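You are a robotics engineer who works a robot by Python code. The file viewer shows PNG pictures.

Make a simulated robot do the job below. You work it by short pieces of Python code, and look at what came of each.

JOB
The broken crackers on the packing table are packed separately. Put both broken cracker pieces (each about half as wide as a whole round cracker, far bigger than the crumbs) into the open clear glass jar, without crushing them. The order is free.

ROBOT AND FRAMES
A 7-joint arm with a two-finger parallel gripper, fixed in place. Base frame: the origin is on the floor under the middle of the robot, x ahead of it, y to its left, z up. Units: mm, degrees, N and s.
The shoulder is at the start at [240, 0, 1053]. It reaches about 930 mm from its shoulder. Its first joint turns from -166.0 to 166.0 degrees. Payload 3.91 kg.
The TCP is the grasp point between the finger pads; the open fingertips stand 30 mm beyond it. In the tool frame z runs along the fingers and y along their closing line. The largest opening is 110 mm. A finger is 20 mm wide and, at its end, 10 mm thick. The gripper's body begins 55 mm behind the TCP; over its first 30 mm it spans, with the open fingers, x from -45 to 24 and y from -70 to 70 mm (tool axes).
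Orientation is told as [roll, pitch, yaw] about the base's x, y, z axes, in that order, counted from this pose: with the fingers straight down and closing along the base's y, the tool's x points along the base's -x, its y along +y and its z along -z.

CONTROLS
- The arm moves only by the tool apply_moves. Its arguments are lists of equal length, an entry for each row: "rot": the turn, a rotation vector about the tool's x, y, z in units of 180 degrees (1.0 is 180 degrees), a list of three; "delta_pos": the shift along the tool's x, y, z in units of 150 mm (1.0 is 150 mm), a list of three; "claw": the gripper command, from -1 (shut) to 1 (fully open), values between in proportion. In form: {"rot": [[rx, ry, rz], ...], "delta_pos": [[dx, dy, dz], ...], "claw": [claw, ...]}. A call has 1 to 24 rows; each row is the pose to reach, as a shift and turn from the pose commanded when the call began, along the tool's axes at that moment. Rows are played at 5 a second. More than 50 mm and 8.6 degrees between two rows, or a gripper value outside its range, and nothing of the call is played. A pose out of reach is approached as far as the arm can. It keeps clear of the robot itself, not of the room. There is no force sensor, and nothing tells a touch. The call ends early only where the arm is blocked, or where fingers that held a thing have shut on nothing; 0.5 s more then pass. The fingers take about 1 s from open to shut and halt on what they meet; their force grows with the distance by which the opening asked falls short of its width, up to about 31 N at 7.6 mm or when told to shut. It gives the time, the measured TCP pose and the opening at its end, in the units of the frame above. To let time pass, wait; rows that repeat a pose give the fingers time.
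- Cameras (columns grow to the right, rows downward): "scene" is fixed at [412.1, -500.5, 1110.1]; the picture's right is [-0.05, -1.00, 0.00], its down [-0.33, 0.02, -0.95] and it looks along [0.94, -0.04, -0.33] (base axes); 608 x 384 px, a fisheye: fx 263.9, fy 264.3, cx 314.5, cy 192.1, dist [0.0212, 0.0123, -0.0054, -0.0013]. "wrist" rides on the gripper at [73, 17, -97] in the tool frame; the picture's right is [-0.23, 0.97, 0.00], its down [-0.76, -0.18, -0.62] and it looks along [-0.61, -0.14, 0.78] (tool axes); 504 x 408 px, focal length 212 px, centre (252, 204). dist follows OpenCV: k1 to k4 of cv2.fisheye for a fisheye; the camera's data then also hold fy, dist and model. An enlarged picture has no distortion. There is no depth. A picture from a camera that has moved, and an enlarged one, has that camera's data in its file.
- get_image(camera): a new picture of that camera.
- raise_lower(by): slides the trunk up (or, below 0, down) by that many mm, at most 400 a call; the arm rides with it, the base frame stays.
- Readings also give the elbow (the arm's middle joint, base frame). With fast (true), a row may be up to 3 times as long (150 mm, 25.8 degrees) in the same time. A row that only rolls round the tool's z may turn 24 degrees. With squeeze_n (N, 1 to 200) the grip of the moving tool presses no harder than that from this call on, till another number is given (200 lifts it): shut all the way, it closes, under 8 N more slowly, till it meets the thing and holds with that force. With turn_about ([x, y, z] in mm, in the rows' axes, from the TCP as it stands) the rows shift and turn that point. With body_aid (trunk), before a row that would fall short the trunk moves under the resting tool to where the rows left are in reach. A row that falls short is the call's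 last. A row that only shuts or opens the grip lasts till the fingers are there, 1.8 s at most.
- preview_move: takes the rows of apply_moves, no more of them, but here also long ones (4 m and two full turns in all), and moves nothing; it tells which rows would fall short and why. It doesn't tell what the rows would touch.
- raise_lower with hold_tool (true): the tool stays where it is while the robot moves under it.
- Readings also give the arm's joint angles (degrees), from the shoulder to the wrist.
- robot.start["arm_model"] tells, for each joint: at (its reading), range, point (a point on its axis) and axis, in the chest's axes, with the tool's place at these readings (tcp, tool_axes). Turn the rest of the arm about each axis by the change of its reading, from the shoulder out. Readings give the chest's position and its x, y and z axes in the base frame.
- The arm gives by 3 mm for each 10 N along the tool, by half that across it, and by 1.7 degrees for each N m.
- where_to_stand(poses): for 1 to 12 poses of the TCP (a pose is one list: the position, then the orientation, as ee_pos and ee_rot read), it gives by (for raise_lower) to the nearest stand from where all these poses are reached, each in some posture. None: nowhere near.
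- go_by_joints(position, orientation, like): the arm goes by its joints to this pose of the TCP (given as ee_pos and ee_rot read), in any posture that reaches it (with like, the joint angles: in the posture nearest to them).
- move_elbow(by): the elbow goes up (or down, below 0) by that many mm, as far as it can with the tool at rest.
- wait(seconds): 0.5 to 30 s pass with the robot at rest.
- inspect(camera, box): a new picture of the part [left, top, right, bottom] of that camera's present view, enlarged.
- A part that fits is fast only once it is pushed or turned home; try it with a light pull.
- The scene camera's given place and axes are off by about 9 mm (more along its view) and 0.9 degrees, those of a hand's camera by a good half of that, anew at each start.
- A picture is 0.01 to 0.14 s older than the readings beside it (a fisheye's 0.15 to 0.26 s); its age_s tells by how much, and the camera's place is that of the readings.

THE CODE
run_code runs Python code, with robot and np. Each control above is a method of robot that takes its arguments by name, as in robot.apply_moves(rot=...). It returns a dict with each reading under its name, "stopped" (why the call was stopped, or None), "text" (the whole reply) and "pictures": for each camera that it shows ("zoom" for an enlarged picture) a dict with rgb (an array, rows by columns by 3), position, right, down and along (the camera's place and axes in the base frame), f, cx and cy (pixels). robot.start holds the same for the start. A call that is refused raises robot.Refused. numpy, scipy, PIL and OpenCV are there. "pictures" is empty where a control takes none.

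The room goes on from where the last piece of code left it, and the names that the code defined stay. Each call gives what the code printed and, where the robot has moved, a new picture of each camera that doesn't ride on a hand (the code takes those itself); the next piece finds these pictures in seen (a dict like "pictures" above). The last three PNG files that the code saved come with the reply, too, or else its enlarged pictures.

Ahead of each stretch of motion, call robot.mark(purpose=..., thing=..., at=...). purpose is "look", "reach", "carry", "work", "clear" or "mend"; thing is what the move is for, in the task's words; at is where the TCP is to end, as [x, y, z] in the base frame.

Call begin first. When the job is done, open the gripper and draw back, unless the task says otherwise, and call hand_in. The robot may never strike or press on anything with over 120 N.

Request:
begin()

```text
The code runs in /workdir/runs/start0.
clock: 0.0
ee_pos: [647.2, 160.2, 1020.3]
ee_rot: [0.0, 0.0, 0.0]
grip_width: 109.9
joint angles: [39.3, 117.0, -81.6, 110.2, -61.9, 88.0, -107.6]
elbow: [508.4, -172.8, 1222.2]
trunk travel left (down, up): [-568.0, 114.0]
chest position: [140.8, -0.7, 1053.1]
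chest axes: [[1.0, 0.0, 0.0], [0.0, 1.0, 0.0], [0.0, 0.0, 1.0]]
at 0 s; pictures: scene
```

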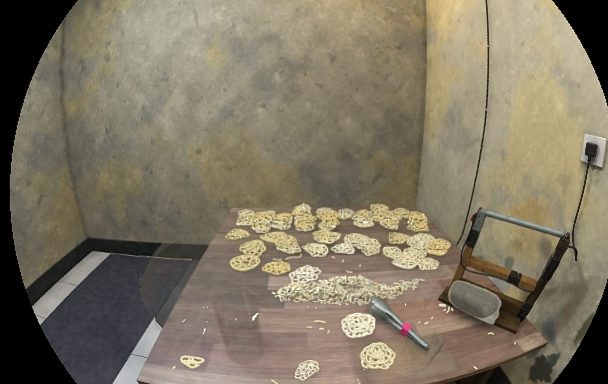

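```python
from PIL import Image
print(robot.start.keys())
print(robot.start['text'])
print(robot.start['arm_model'])
s=robot.get_image(camera='scene')
print({k:v for k,v in s['pictures']['scene'].items() if k!='rgb'})
Image.fromarray(s['pictures']['scene']['rgb']).resize((1824,1152),Image.LANCZOS).save('s.png')
w=robot.get_image(camera='wrist')
print({k:v for k,v in w['pictures']['wrist'].items() if k!='rgb'})
Image.fromarray(w['pictures']['wrist']['rgb']).resize((1008,816),Image.LANCZOS).save('w.png')
z=robot.inspect(camera='scene',box=[130,230,350,384])
Image.fromarray(z['pictures']['zoom']['rgb']).save('z.png')
print({k:v for k,v in z['pictures']['zoom'].items() if k!='rgb'},z['pictures']['zoom']['rgb'].shape)
```

```text
dict_keys(['stopped', 'text', 'clock', 'ee_pos', 'ee_rot', 'grip_width', 'joint angles', 'elbow', 'trunk travel left (down, up)', 'chest position', 'chest axes', 'pictures', 'arm_model'])
clock: 0.0
ee_pos: [647.2, 160.2, 1020.3]
ee_rot: [0.0, 0.0, 0.0]
grip_width: 109.9
joint angles: [39.3, 117.0, -81.6, 110.2, -61.9, 88.0, -107.6]
elbow: [508.4, -172.8, 1222.2]
trunk travel left (down, up): [-568.0, 114.0]
chest position: [140.8, -0.7, 1053.1]
chest axes: [[1.0, 0.0, 0.0], [0.0, 1.0, 0.0], [0.0, 0.0, 1.0]]
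{'at': [39.26, 117.01, -81.6, 110.15, -61.88, 87.99, -107.57], 'range': [[-164.0, 164.0], [-66.0, 124.0], [-147.0, 147.0], [2.0, 147.0], [-164.0, 164.0], [-115.0, 115.0], [-172.0, 172.0]], 'point': [[100.0, 0.0, 100.0], [100.0, 0.0, 0.0], [174.5, -60.9, 49.0], [368.6, -174.5, 168.1], [433.2, -73.5, 180.8], [507.1, 159.7, 172.4], [507.1, 159.7, 102.4]], 'axis': [[0.0, 0.0, -1.0], [-0.6328, -0.7743, 0.0], [0.6899, -0.5638, 0.4541], [-0.4403, 0.1712, 0.8814], [0.3018, 0.9527, -0.0343], [-0.9533, 0.302, -0.0002], [0.0004, 0.0006, -1.0]], 'slides': [False, False, False, False, False, False, False], 'tcp': [507.2, 159.8, -32.6], 'tool_axes': [[-1.0, 0.0002, -0.0004], [0.0002, 1.0, 0.0006], [0.0004, 0.0006, -1.0]]}
{'position': array([ 412.1, -500.5, 1110.1]), 'right': array([-0.0471, -0.9989,  0.    ]), 'down': array([-0.3265,  0.0154, -0.9451]), 'along': array([ 0.944 , -0.0445, -0.3268]), 'f': 263.9, 'cx': 314.5, 'cy': 192.1, 'fy': 264.3, 'dist': array([ 0.0212,  0.0123, -0.0054, -0.0013]), 'model': 'fisheye', 'age_s': 0.204}
{'position': array([ 573.7,  176.1, 1116.5]), 'right': array([2.278e-01, 9.737e-01, 8.000e-04]), 'down': array([ 0.7616, -0.1787,  0.6229]), 'along': array([ 0.6066, -0.1412, -0.7823]), 'f': 212.4, 'cx': 252.0, 'cy': 204.0, 'age_s': 0.035}
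{'position': array([ 412.1, -500.5, 1110.1]), 'right': array([-0.0471, -0.9989,  0.    ]), 'down': array([-0.3265,  0.0154, -0.9451]), 'along': array([ 0.944 , -0.0445, -0.3268]), 'f': 505.8, 'cx': 525.7, 'cy': -6.0, 'age_s': 0.204} (608, 608, 3)
at 0 s; pictures: s.png, w.png, z.png
```

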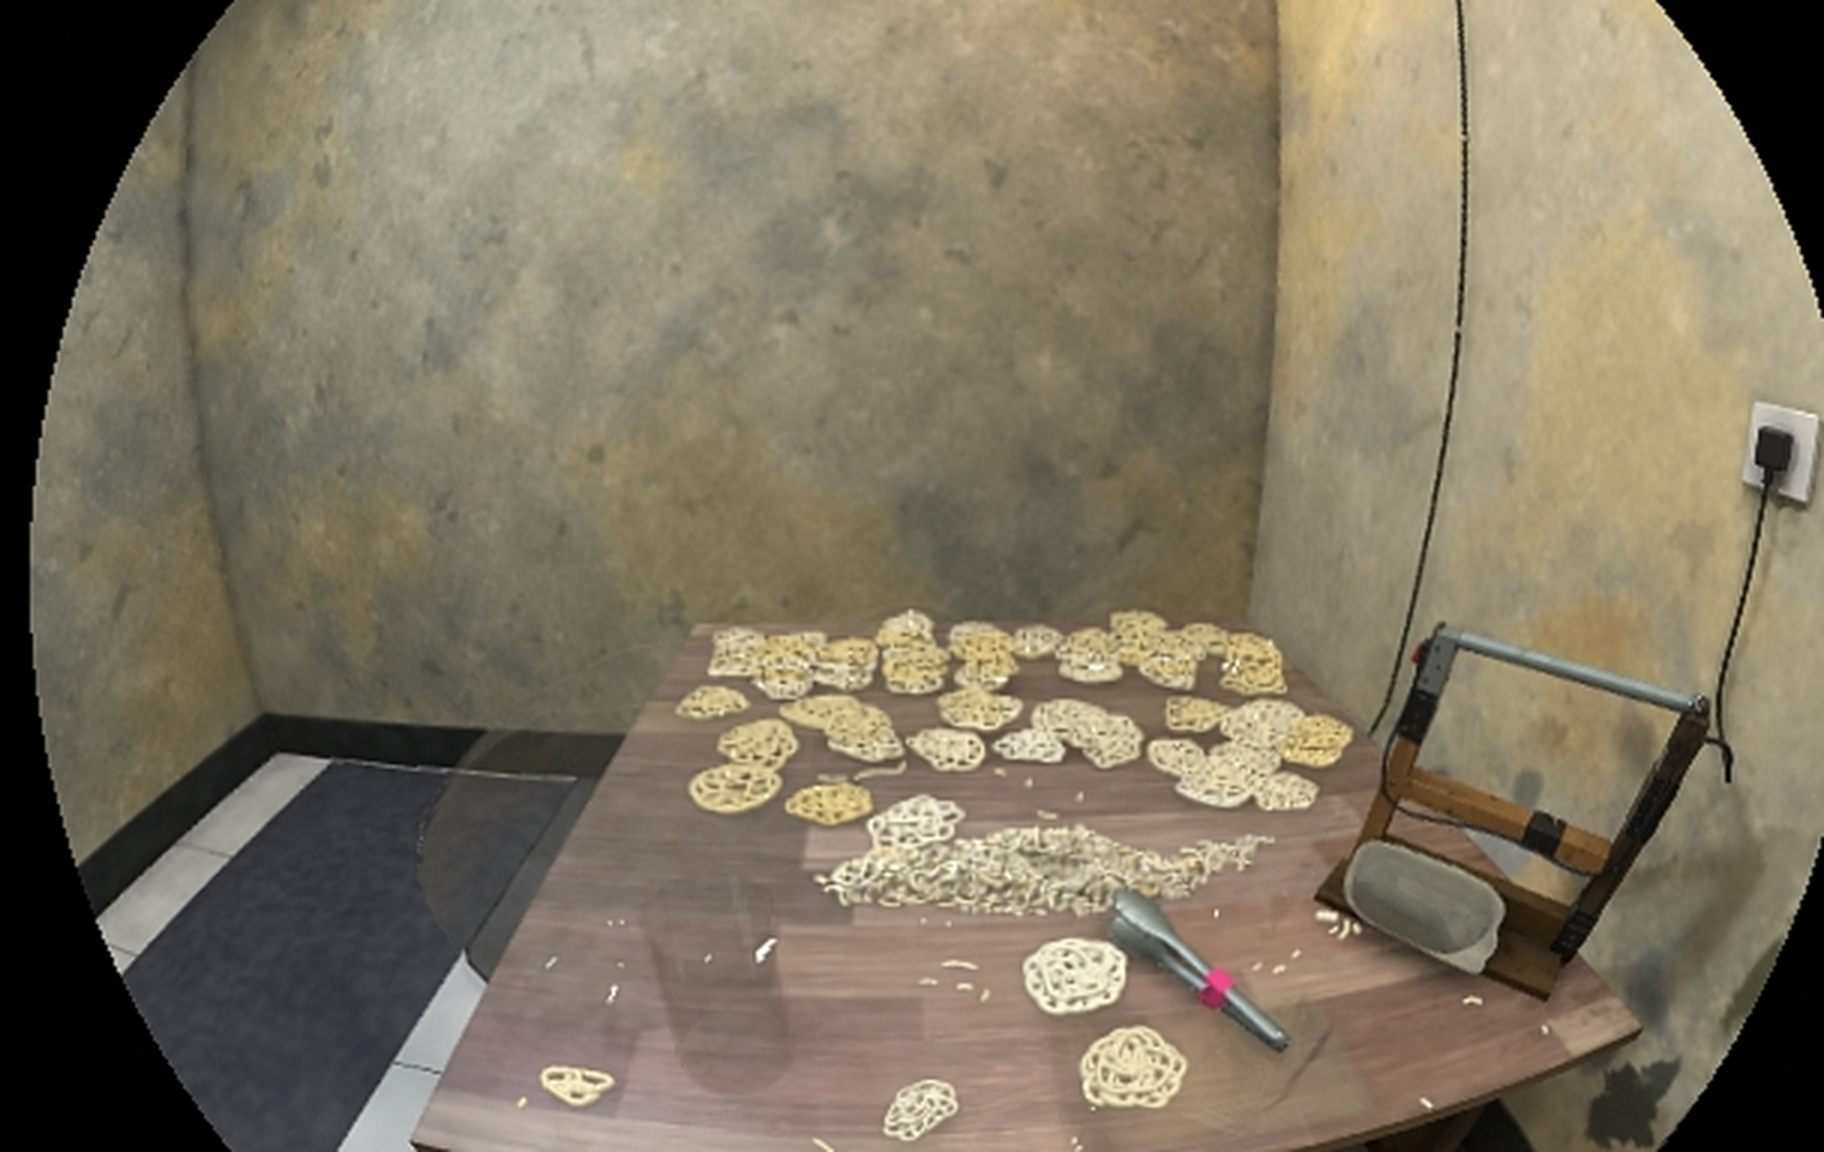

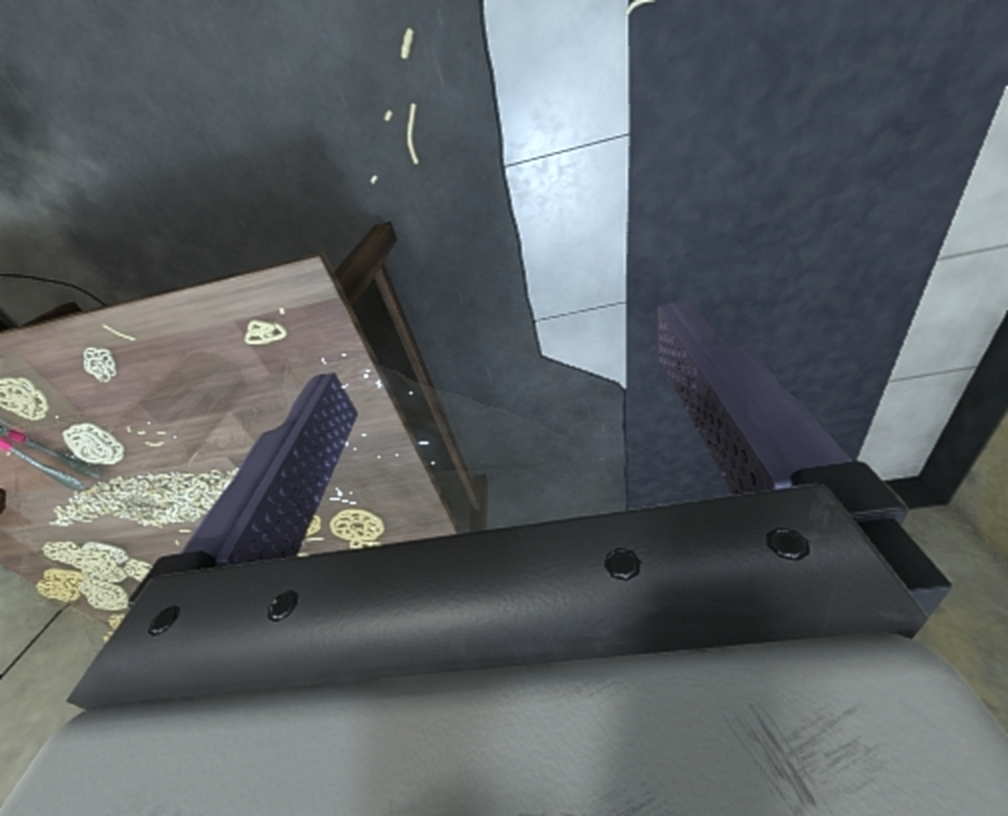

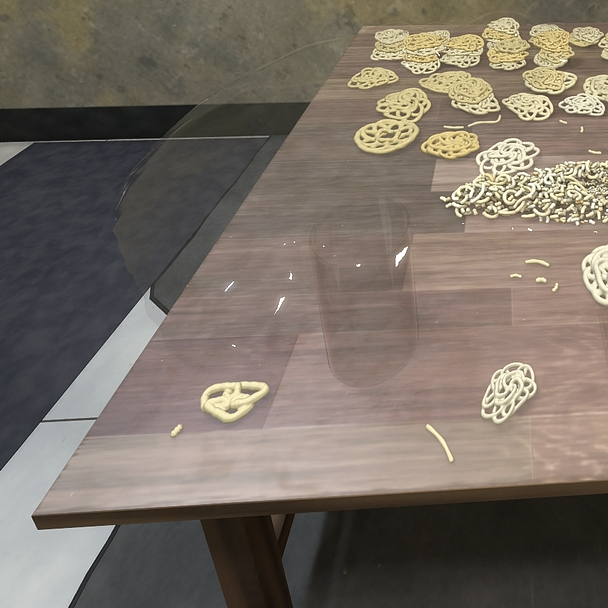

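```python
def zoom(cam,box,name,scale=1.5):
    z=robot.inspect(camera=cam,box=box)['pictures']['zoom']
    im=Image.fromarray(z['rgb'])
    im.resize((int(im.width*scale),int(im.height*scale)),Image.LANCZOS).save(name)
    print(name,z['rgb'].shape,{k:v for k,v in z.items() if k!='rgb'})
    return z
S0=s['pictures']['scene'];W0=w['pictures']['wrist']
zj=zoom('scene',[195,275,295,375],'a.png',2)
zw=zoom('wrist',[20,110,220,310],'b.png',2)
zb=zoom('scene',[120,170,470,384],'c.png',2)
```

```text
a.png (608, 608, 3) {'position': array([ 412.1, -500.5, 1110.1]), 'right': array([-0.0471, -0.9989,  0.    ]), 'down': array([-0.3265,  0.0154, -0.9451]), 'along': array([ 0.944 , -0.0445, -0.3268]), 'f': 1086.5, 'cx': 659.6, 'cy': -352.3, 'age_s': 0.204}
b.png (408, 504, 3) {'position': array([ 573.7,  176.1, 1116.5]), 'right': array([2.278e-01, 9.737e-01, 8.000e-04]), 'down': array([ 0.7616, -0.1787,  0.6229]), 'along': array([ 0.6066, -0.1412, -0.7823]), 'f': 433.3, 'cx': 514.1, 'cy': 191.8, 'age_s': 0.035}
c.png (608, 608, 3) {'position': array([ 412.1, -500.5, 1110.1]), 'right': array([-0.0471, -0.9989,  0.    ]), 'down': array([-0.3265,  0.0154, -0.9451]), 'along': array([ 0.944 , -0.0445, -0.3268]), 'f': 312.6, 'cx': 352.2, 'cy': 146.1, 'age_s': 0.204}
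at 0 s; pictures: a.png, b.png, c.png
```

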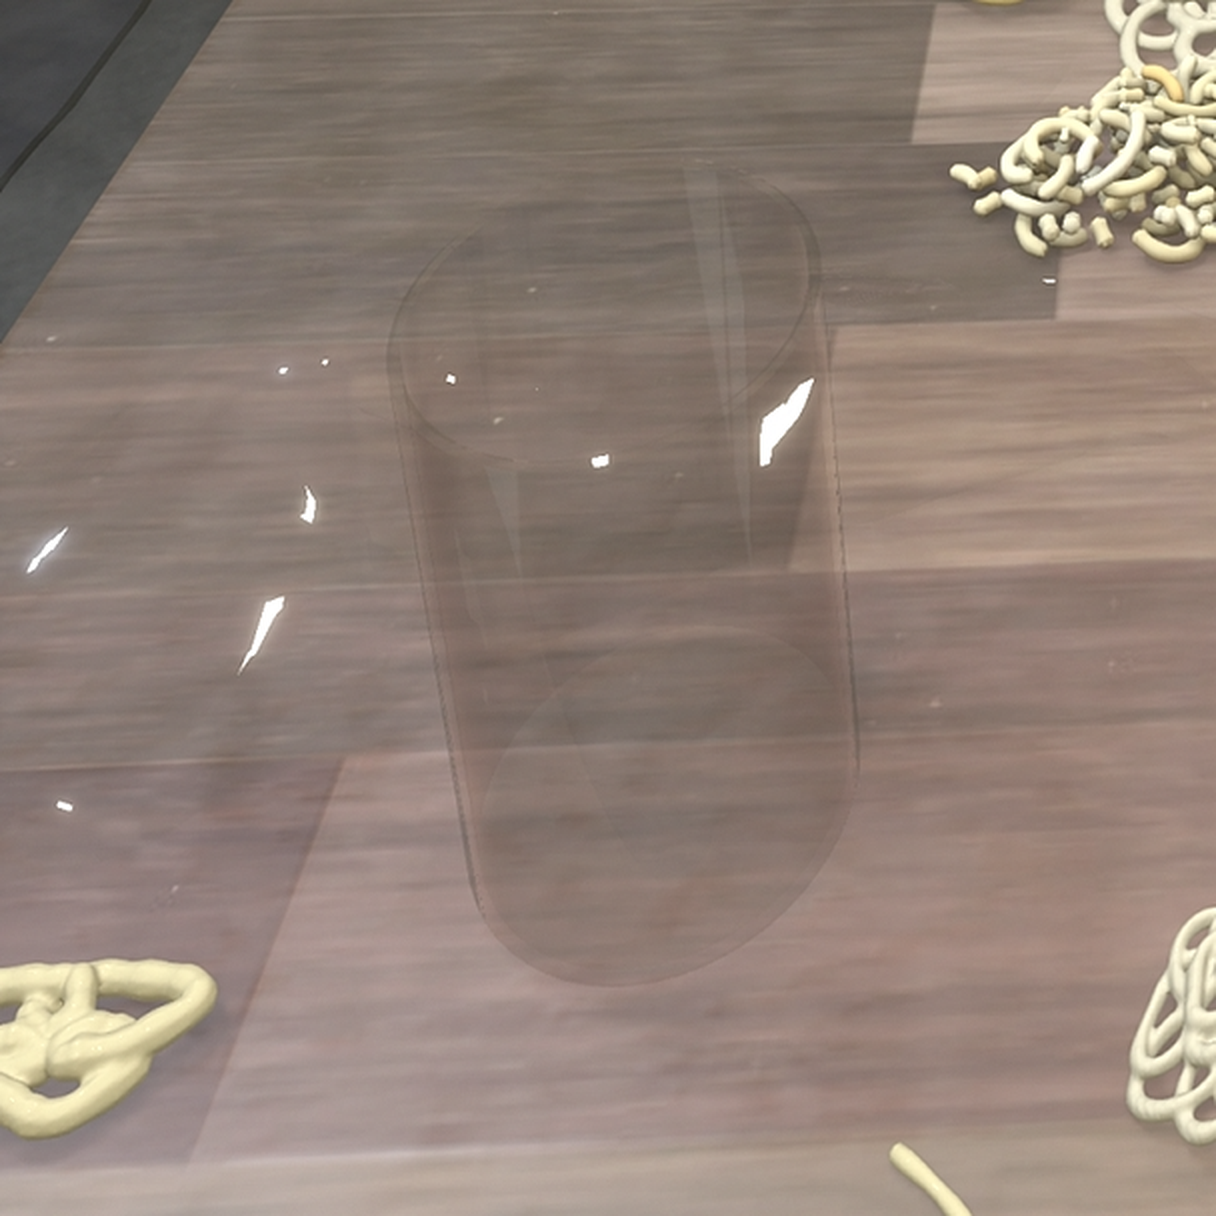

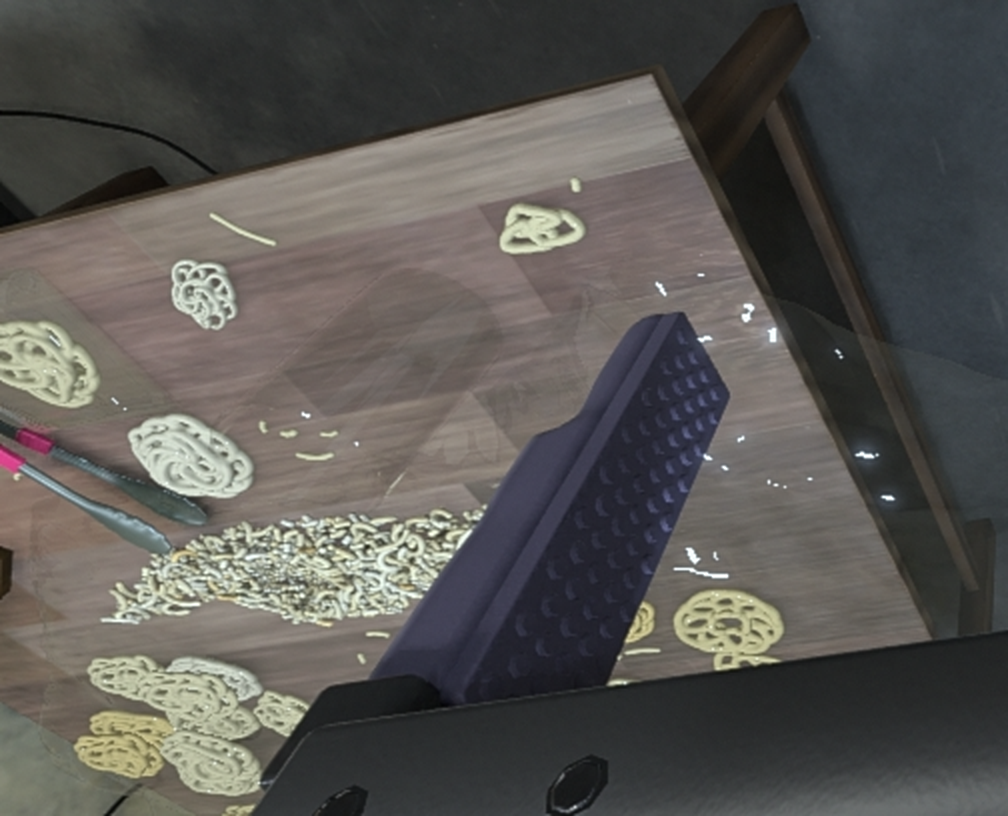

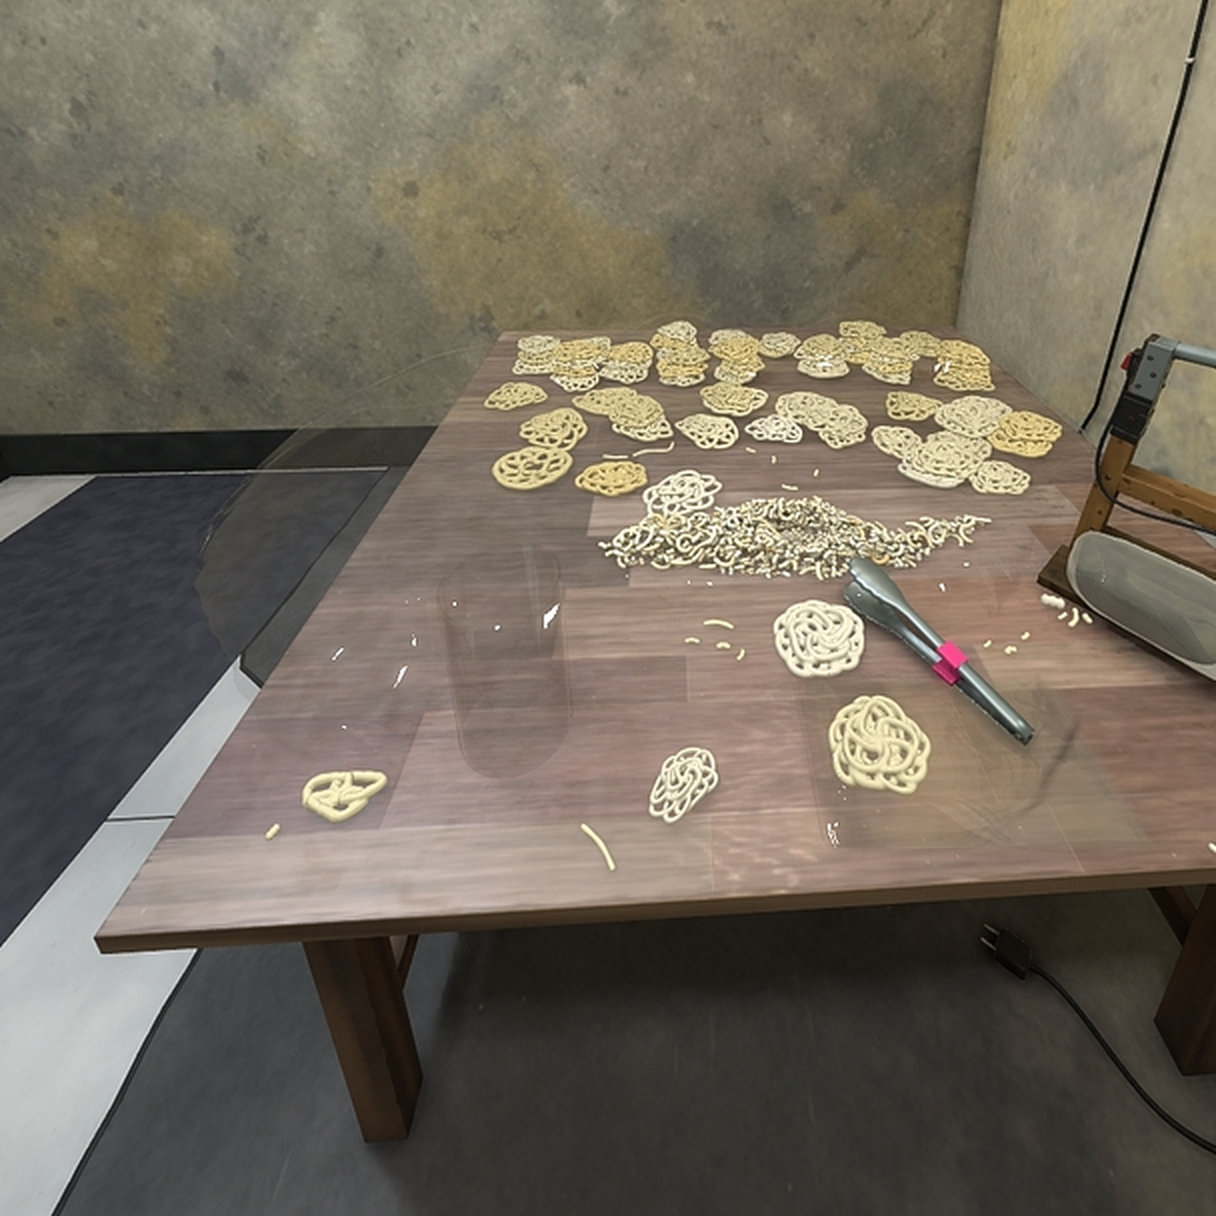

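```python
def ray(p,u,v):
    d=p['along']+p['right']*(u-p['cx'])/p['f']+p['down']*(v-p['cy'])/p['f']
    return np.array(p['position'],float),d/np.linalg.norm(d)
def tri(*rs):
    A=np.zeros((3,3));b=np.zeros(3)
    for o,d in rs:
        M=np.eye(3)-np.outer(d,d);A+=M;b+=M@o
    x=np.linalg.solve(A,b)
    return x,[round(float(np.linalg.norm(np.cross(x-o,d))),1) for o,d in rs]
def onz(p,u,v,z):
    o,d=ray(p,u,v);return o+d*(z-o[2])/d[2]
def proj(p,X):
    X=np.asarray(X,float)-p['position']
    return np.stack([p['cx']+p['f']*(X@p['right'])/(X@p['along']),p['cy']+p['f']*(X@p['down'])/(X@p['along'])],-1)
np.set_printoptions(precision=2,suppress=True)
for n,a,b in [('corner',(96,938),(657,70)),('crumb',(272,831),(575,185)),('l1',(583,825),(274,243)),('l2',(613,868),(212,215)),('A',(343,793),(540,229)),('B',(684,784),(204,294)),('whole',(820,637),(192,456)),('whole2',(531,466),(729,622)),('c3',(718,623),(315,457))]:
    print(n,tri(ray(zb,a[0]/2,a[1]/2),ray(zw,b[0]/2,b[1]/2)))
zA=zoom('scene',[168,338,218,384],'a.png',1.5)
zB=zoom('scene',[282,344,332,384],'b.png',1.5)
zw2=zoom('wrist',[40,140,150,230],'c.png',2)
```

```text
corner (array([697.74, -97.32, 553.46]), [6.3, 6.3])
crumb (array([ 753.12, -184.4 ,  563.85]), [7.2, 7.2])
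l1 (array([ 746.4 , -422.41,  561.07]), [6.2, 6.2])
l2 (array([ 717.34, -448.35,  560.9 ]), [6.3, 6.3])
A (array([ 777.45, -225.93,  565.  ]), [7.2, 7.2])
B (array([ 770.08, -501.51,  564.82]), [6.1, 6.1])
whole (array([ 907.03, -644.81,  563.79]), [6.4, 6.4])
whole2 (array([1214.09, -283.66,  574.66]), [8.6, 8.6])
c3 (array([ 930.72, -540.37,  564.22]), [7.5, 7.5])
a.png (608, 608, 3) {'position': array([ 412.1, -500.5, 1110.1]), 'right': array([-0.05, -1.  ,  0.  ]), 'down': array([-0.33,  0.02, -0.95]), 'along': array([ 0.94, -0.04, -0.33]), 'f': 1737.5, 'cx': 1330.2, 'cy': -1113.0, 'age_s': 0.204}
b.png (608, 608, 3) {'position': array([ 412.1, -500.5, 1110.1]), 'right': array([-0.05, -1.  ,  0.  ]), 'down': array([-0.33,  0.02, -0.95]), 'along': array([ 0.94, -0.04, -0.33]), 'f': 2268.1, 'cx': 382.0, 'cy': -1417.0, 'age_s': 0.204}
c.png (408, 504, 3) {'position': array([ 573.7,  176.1, 1116.5]), 'right': array([0.23, 0.97, 0.  ]), 'down': array([ 0.76, -0.18,  0.62]), 'along': array([ 0.61, -0.14, -0.78]), 'f': 963.0, 'cx': 963.7, 'cy': 290.1, 'age_s': 0.035}
at 0 s; pictures: a.png, b.png, c.png
```

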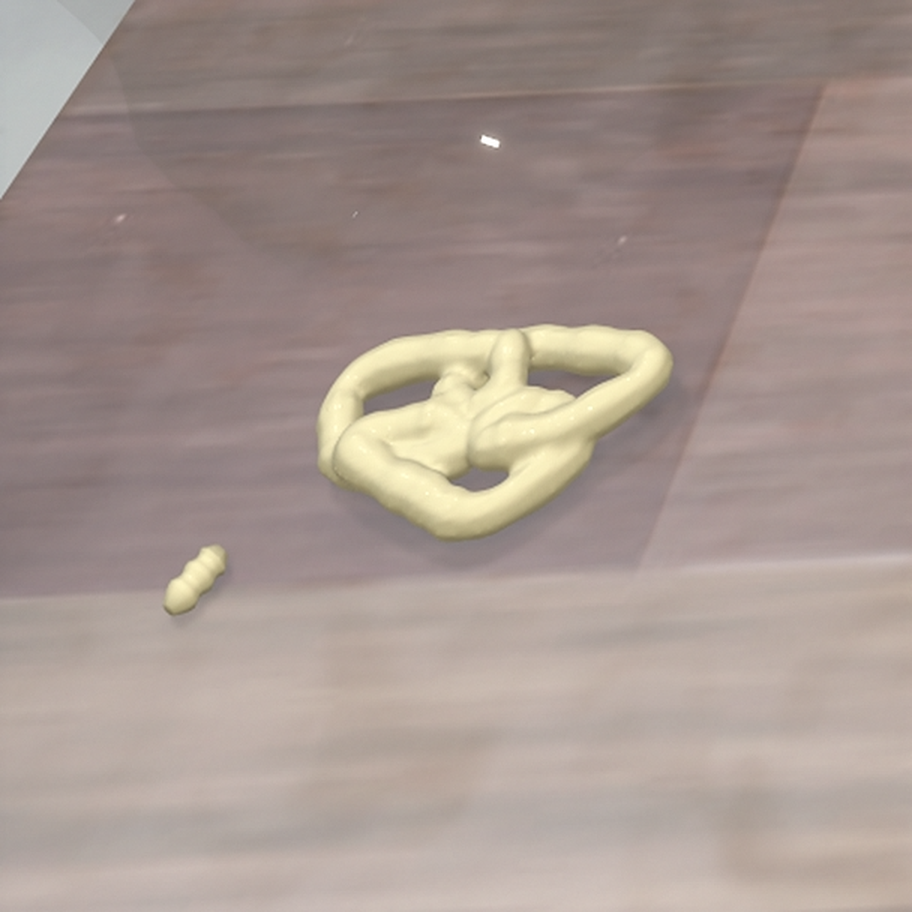

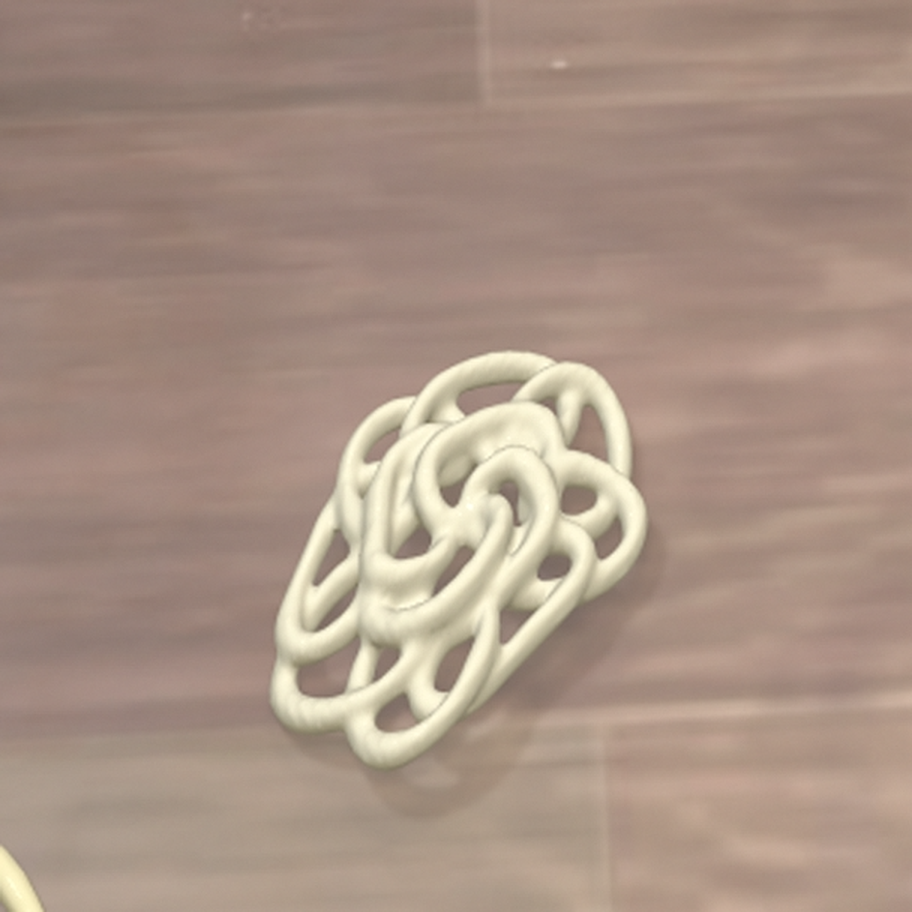

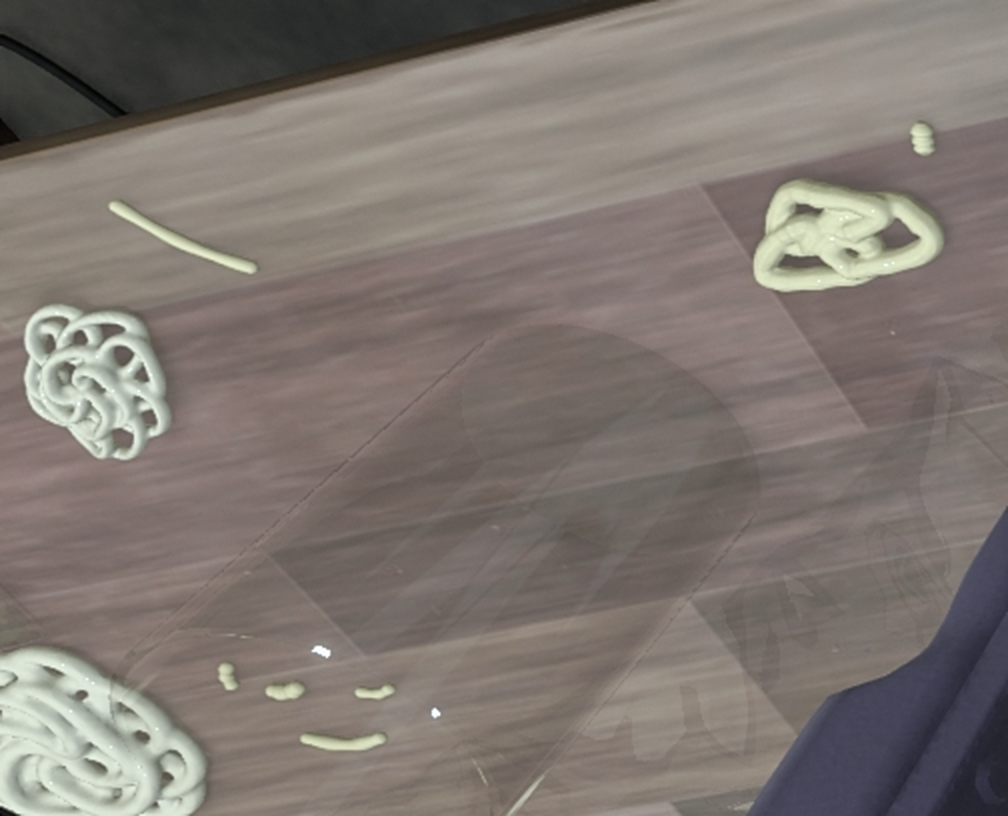

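```python
import cv2
from scipy.optimize import least_squares
from PIL import ImageDraw
def ortho(p,c,z,half=70,res=6,grid=10):
    n=int(2*half*res)
    vv,uu=np.mgrid[0:n,0:n]
    X=np.stack([c[0]+half-vv/res,c[1]+half-uu/res,np.full(uu.shape,z)],-1)
    uv=proj(p,X).astype(np.float32)
    im=cv2.remap(p['rgb'],uv[...,0]-.5,uv[...,1]-.5,cv2.INTER_CUBIC)
    im=Image.fromarray(im);d=ImageDraw.Draw(im,'RGBA')
    for x in np.arange(np.ceil((c[0]-half)/grid)*grid,c[0]+half,grid):
        v=(c[0]+half-x)*res;d.line([0,v,n,v],fill=(0,255,255,60));d.text((2,v),str(int(x)),fill=(0,255,255,255))
    for y in np.arange(np.ceil((c[1]-half)/grid)*grid,c[1]+half,grid):
        u=(c[1]+half-y)*res;d.line([u,0,u,n],fill=(0,255,255,60));d.text((u,2),str(int(y)),fill=(0,255,255,255))
    return im
def hcat(ims,name):
    W=sum(i.width for i in ims);H=max(i.height for i in ims)
    o=Image.new('RGB',(W,H));x=0
    for i in ims:o.paste(i,(x,0));x+=i.width
    o.save(name)
hcat([ortho(zA,(777,-226),566,60),ortho(zw2,(777,-226),566,60)],'a.png')
hcat([ortho(zB,(770,-501),566,60),ortho(zw2,(770,-501),566,60)],'b.png')
def circ(P):
    r=least_squares(lambda q:np.hypot(P[:,0]-q[0],P[:,1]-q[1])-q[2],[*P[:,:2].mean(0),40]);return r.x,np.abs(r.fun).max()
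base=[(485,918),(540,968),(615,987),(700,970),(780,922),(840,840),(858,780)]
print(circ(np.array([onz(zj,u/2,v/2,558) for u,v in base])))
rim=[(388,355),(400,305),(430,265),(475,228),(700,160),(760,178),(805,220),(821,270),(410,420),(470,455),(600,462)]
for z in range(660,780,10):
    print(z,circ(np.array([onz(zj,u/2,v/2,z) for u,v in rim])))
base2=[(500,333),(560,324),(640,345),(710,390),(755,450),(760,500)]
print(circ(np.array([onz(zw2,u/2,v/2,558) for u,v in base2])))
zw3=zoom('wrist',[45,165,135,255],'c.png',2)
```

```text
(array([ 826.58, -351.32,   48.39]), np.float64(0.5861651755666131))
660 (array([ 888.58, -330.38,   55.06]), np.float64(1.5772538594455128))
670 (array([ 877.99, -334.16,   53.84]), np.float64(1.5422115596432917))
680 (array([ 867.41, -337.94,   52.61]), np.float64(1.5071692603257318))
690 (array([ 856.82, -341.72,   51.39]), np.float64(1.4721269609312557))
700 (array([ 846.24, -345.5 ,   50.17]), np.float64(1.4370846622966837))
710 (array([ 835.65, -349.28,   48.94]), np.float64(1.402042362715406))
720 (array([ 825.06, -353.06,   47.72]), np.float64(1.3670000634061736))
730 (array([ 814.48, -356.84,   46.5 ]), np.float64(1.3319577637544455))
740 (array([ 803.89, -360.62,   45.27]), np.float64(1.2969154646459415))
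750 (array([ 793.31, -364.4 ,   44.05]), np.float64(1.261873165304948))
760 (array([ 782.72, -368.18,   42.83]), np.float64(1.226830866058748))
770 (array([ 772.13, -371.96,   41.6 ]), np.float64(1.19178856659763))
(array([ 842.46, -360.29,   49.22]), np.float64(0.24096133890667204))
c.png (408, 504, 3) {'position': array([ 573.7,  176.1, 1116.5]), 'right': array([0.23, 0.97, 0.  ]), 'down': array([ 0.76, -0.18,  0.62]), 'along': array([ 0.61, -0.14, -0.78]), 'f': 963.0, 'cx': 986.4, 'cy': 176.8, 'age_s': 0.035}
at 0 s; pictures: a.png, b.png, c.png
```

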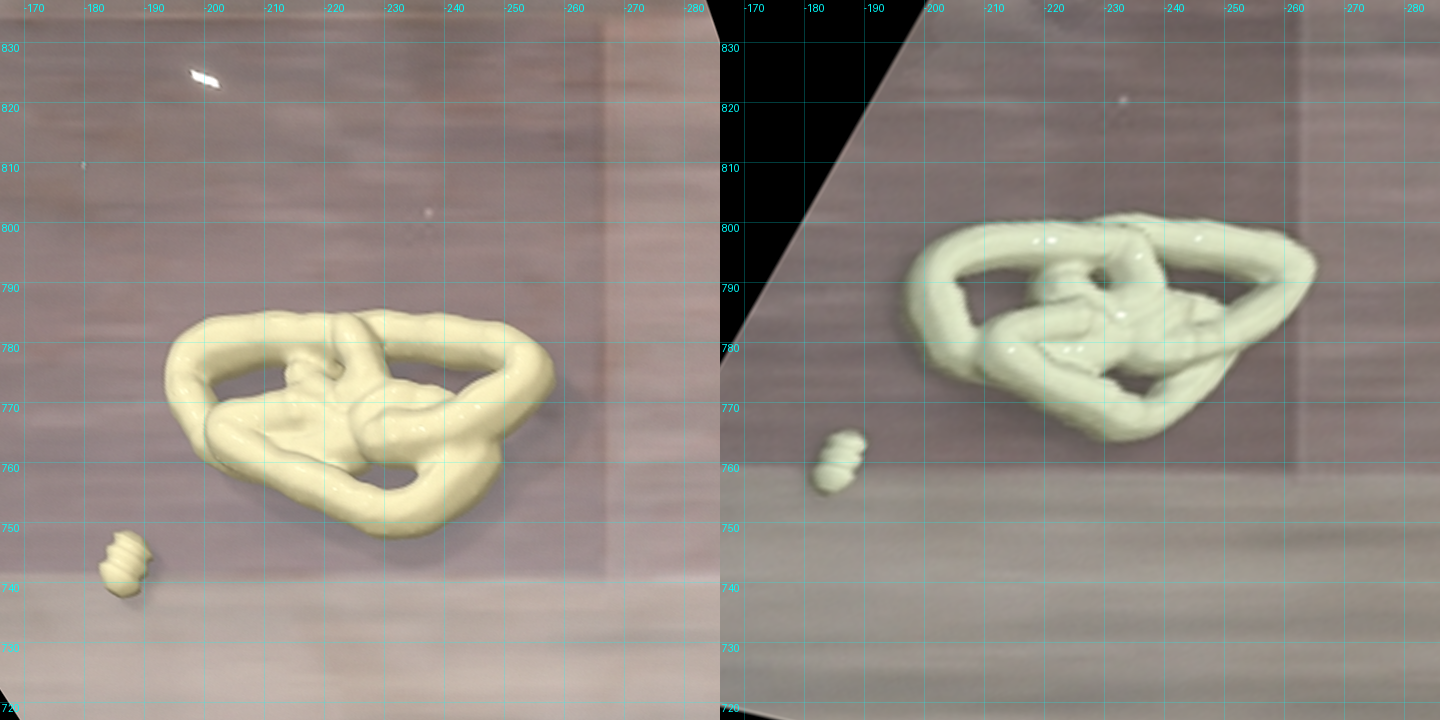

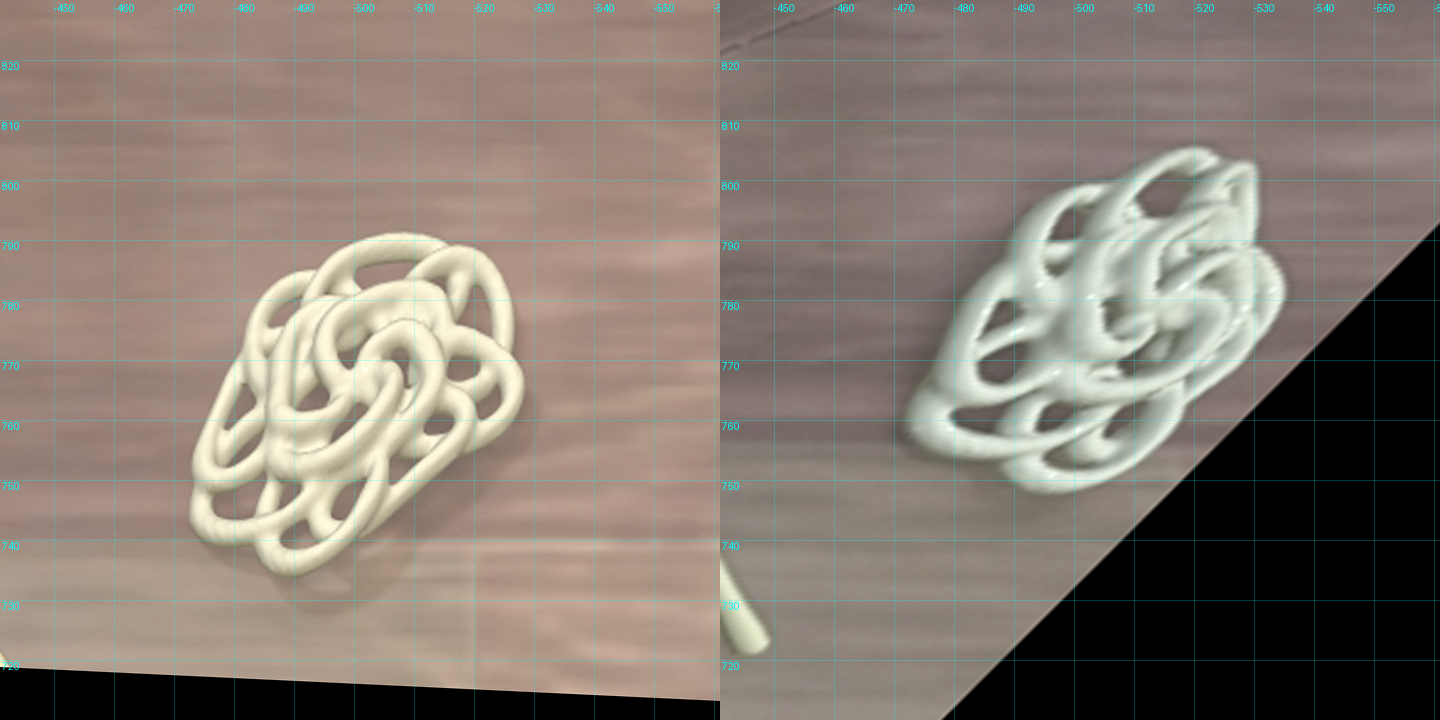

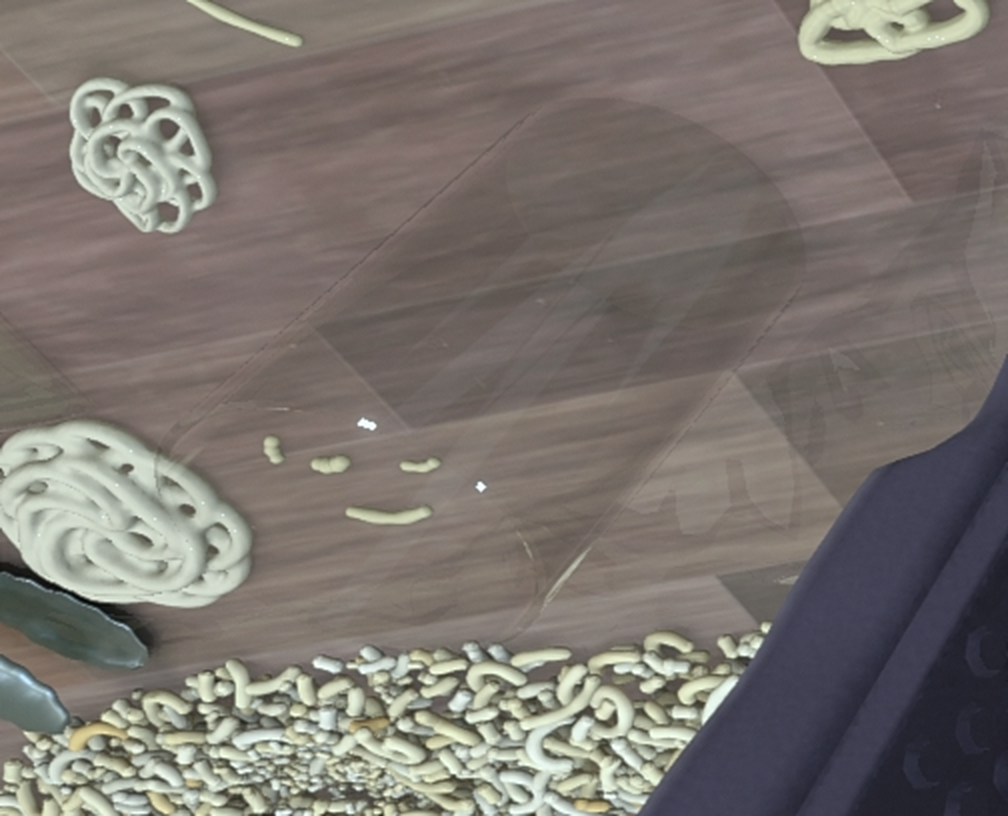

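```python
from scipy.spatial.transform import Rotation as Ro, Slerp
R0=np.diag([-1.,1,-1])
def Rm(rpy): return Ro.from_euler('xyz',rpy,degrees=True).as_matrix()@R0
def rpy(R): return Ro.from_matrix(R@R0.T).as_euler('xyz',degrees=True)
poses=[[778,-228,590,0,0,-90],[778,-228,780,0,0,-90],[835,-356,780,0,0,-60],[835,-356,685,0,0,-60],[770,-501,590,0,-12,-43],[750,-480,700,0,-12,-43]]
print(Rm([0,-12,-43]))
print(robot.where_to_stand(poses=poses)['text'])
for t in [0,-4,-8]:
    print(t,robot.where_to_stand(poses=[[770,-501,590,0,t,-43]])['text'])
cur=dict(p=np.array(robot.start['ee_pos'],float),R=Rm(robot.start['ee_rot']),c=1.0)
def rows(Ps,Rs,Cs):
    p,R=cur['p'],cur['R']
    return dict(rot=[(Ro.from_matrix(R.T@r).as_rotvec()/np.pi).tolist() for r in Rs],delta_pos=[(R.T@(np.array(q)-p)/150).tolist() for q in Ps],claw=[float(c) for c in Cs])
pp=[[778,-215,720,0,0,-90]]+poses
print(robot.preview_move(**rows([q[:3] for q in pp],[Rm(q[3:]) for q in pp],[1]*len(pp)))['text'])
zf1=zoom('wrist',[60,170,200,310],'a.png',2)
zf2=zoom('wrist',[315,135,475,295],'b.png',2)
a=zb['rgb'].astype(float)
lab=cv2.cvtColor(zb['rgb'],cv2.COLOR_RGB2LAB);lab[...,0]=cv2.createCLAHE(4,(8,8)).apply(lab[...,0])
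Image.fromarray(cv2.cvtColor(lab,cv2.COLOR_LAB2RGB)).crop((60,130,608,480)).resize((1644,1050),Image.LANCZOS).save('c.png')
```

```text
[[-0.72  0.68  0.15]
 [ 0.67  0.73 -0.14]
 [-0.21  0.   -0.98]]
by: None
0 by: None
-4 by: None
-8 by: None
would fall short: row 6, 7 (row 6: the arm is stretched; short by 48.0 mm and 5.0 degrees; another posture of the arm reaches the last pose; with body_aid the robot looks for a place from which the rows are in reach)
a.png (408, 504, 3) {'position': array([ 573.7,  176.1, 1116.5]), 'right': array([0.23, 0.97, 0.  ]), 'down': array([ 0.76, -0.18,  0.62]), 'along': array([ 0.61, -0.14, -0.78]), 'f': 619.1, 'cx': 607.5, 'cy': 99.1, 'age_s': 0.035}
b.png (408, 504, 3) {'position': array([ 573.7,  176.1, 1116.5]), 'right': array([0.23, 0.97, 0.  ]), 'down': array([ 0.76, -0.18,  0.62]), 'along': array([ 0.61, -0.14, -0.78]), 'f': 541.7, 'cx': -112.6, 'cy': 175.9, 'age_s': 0.035}
at 0 s; pictures: scene, a.png, b.png, c.png
```

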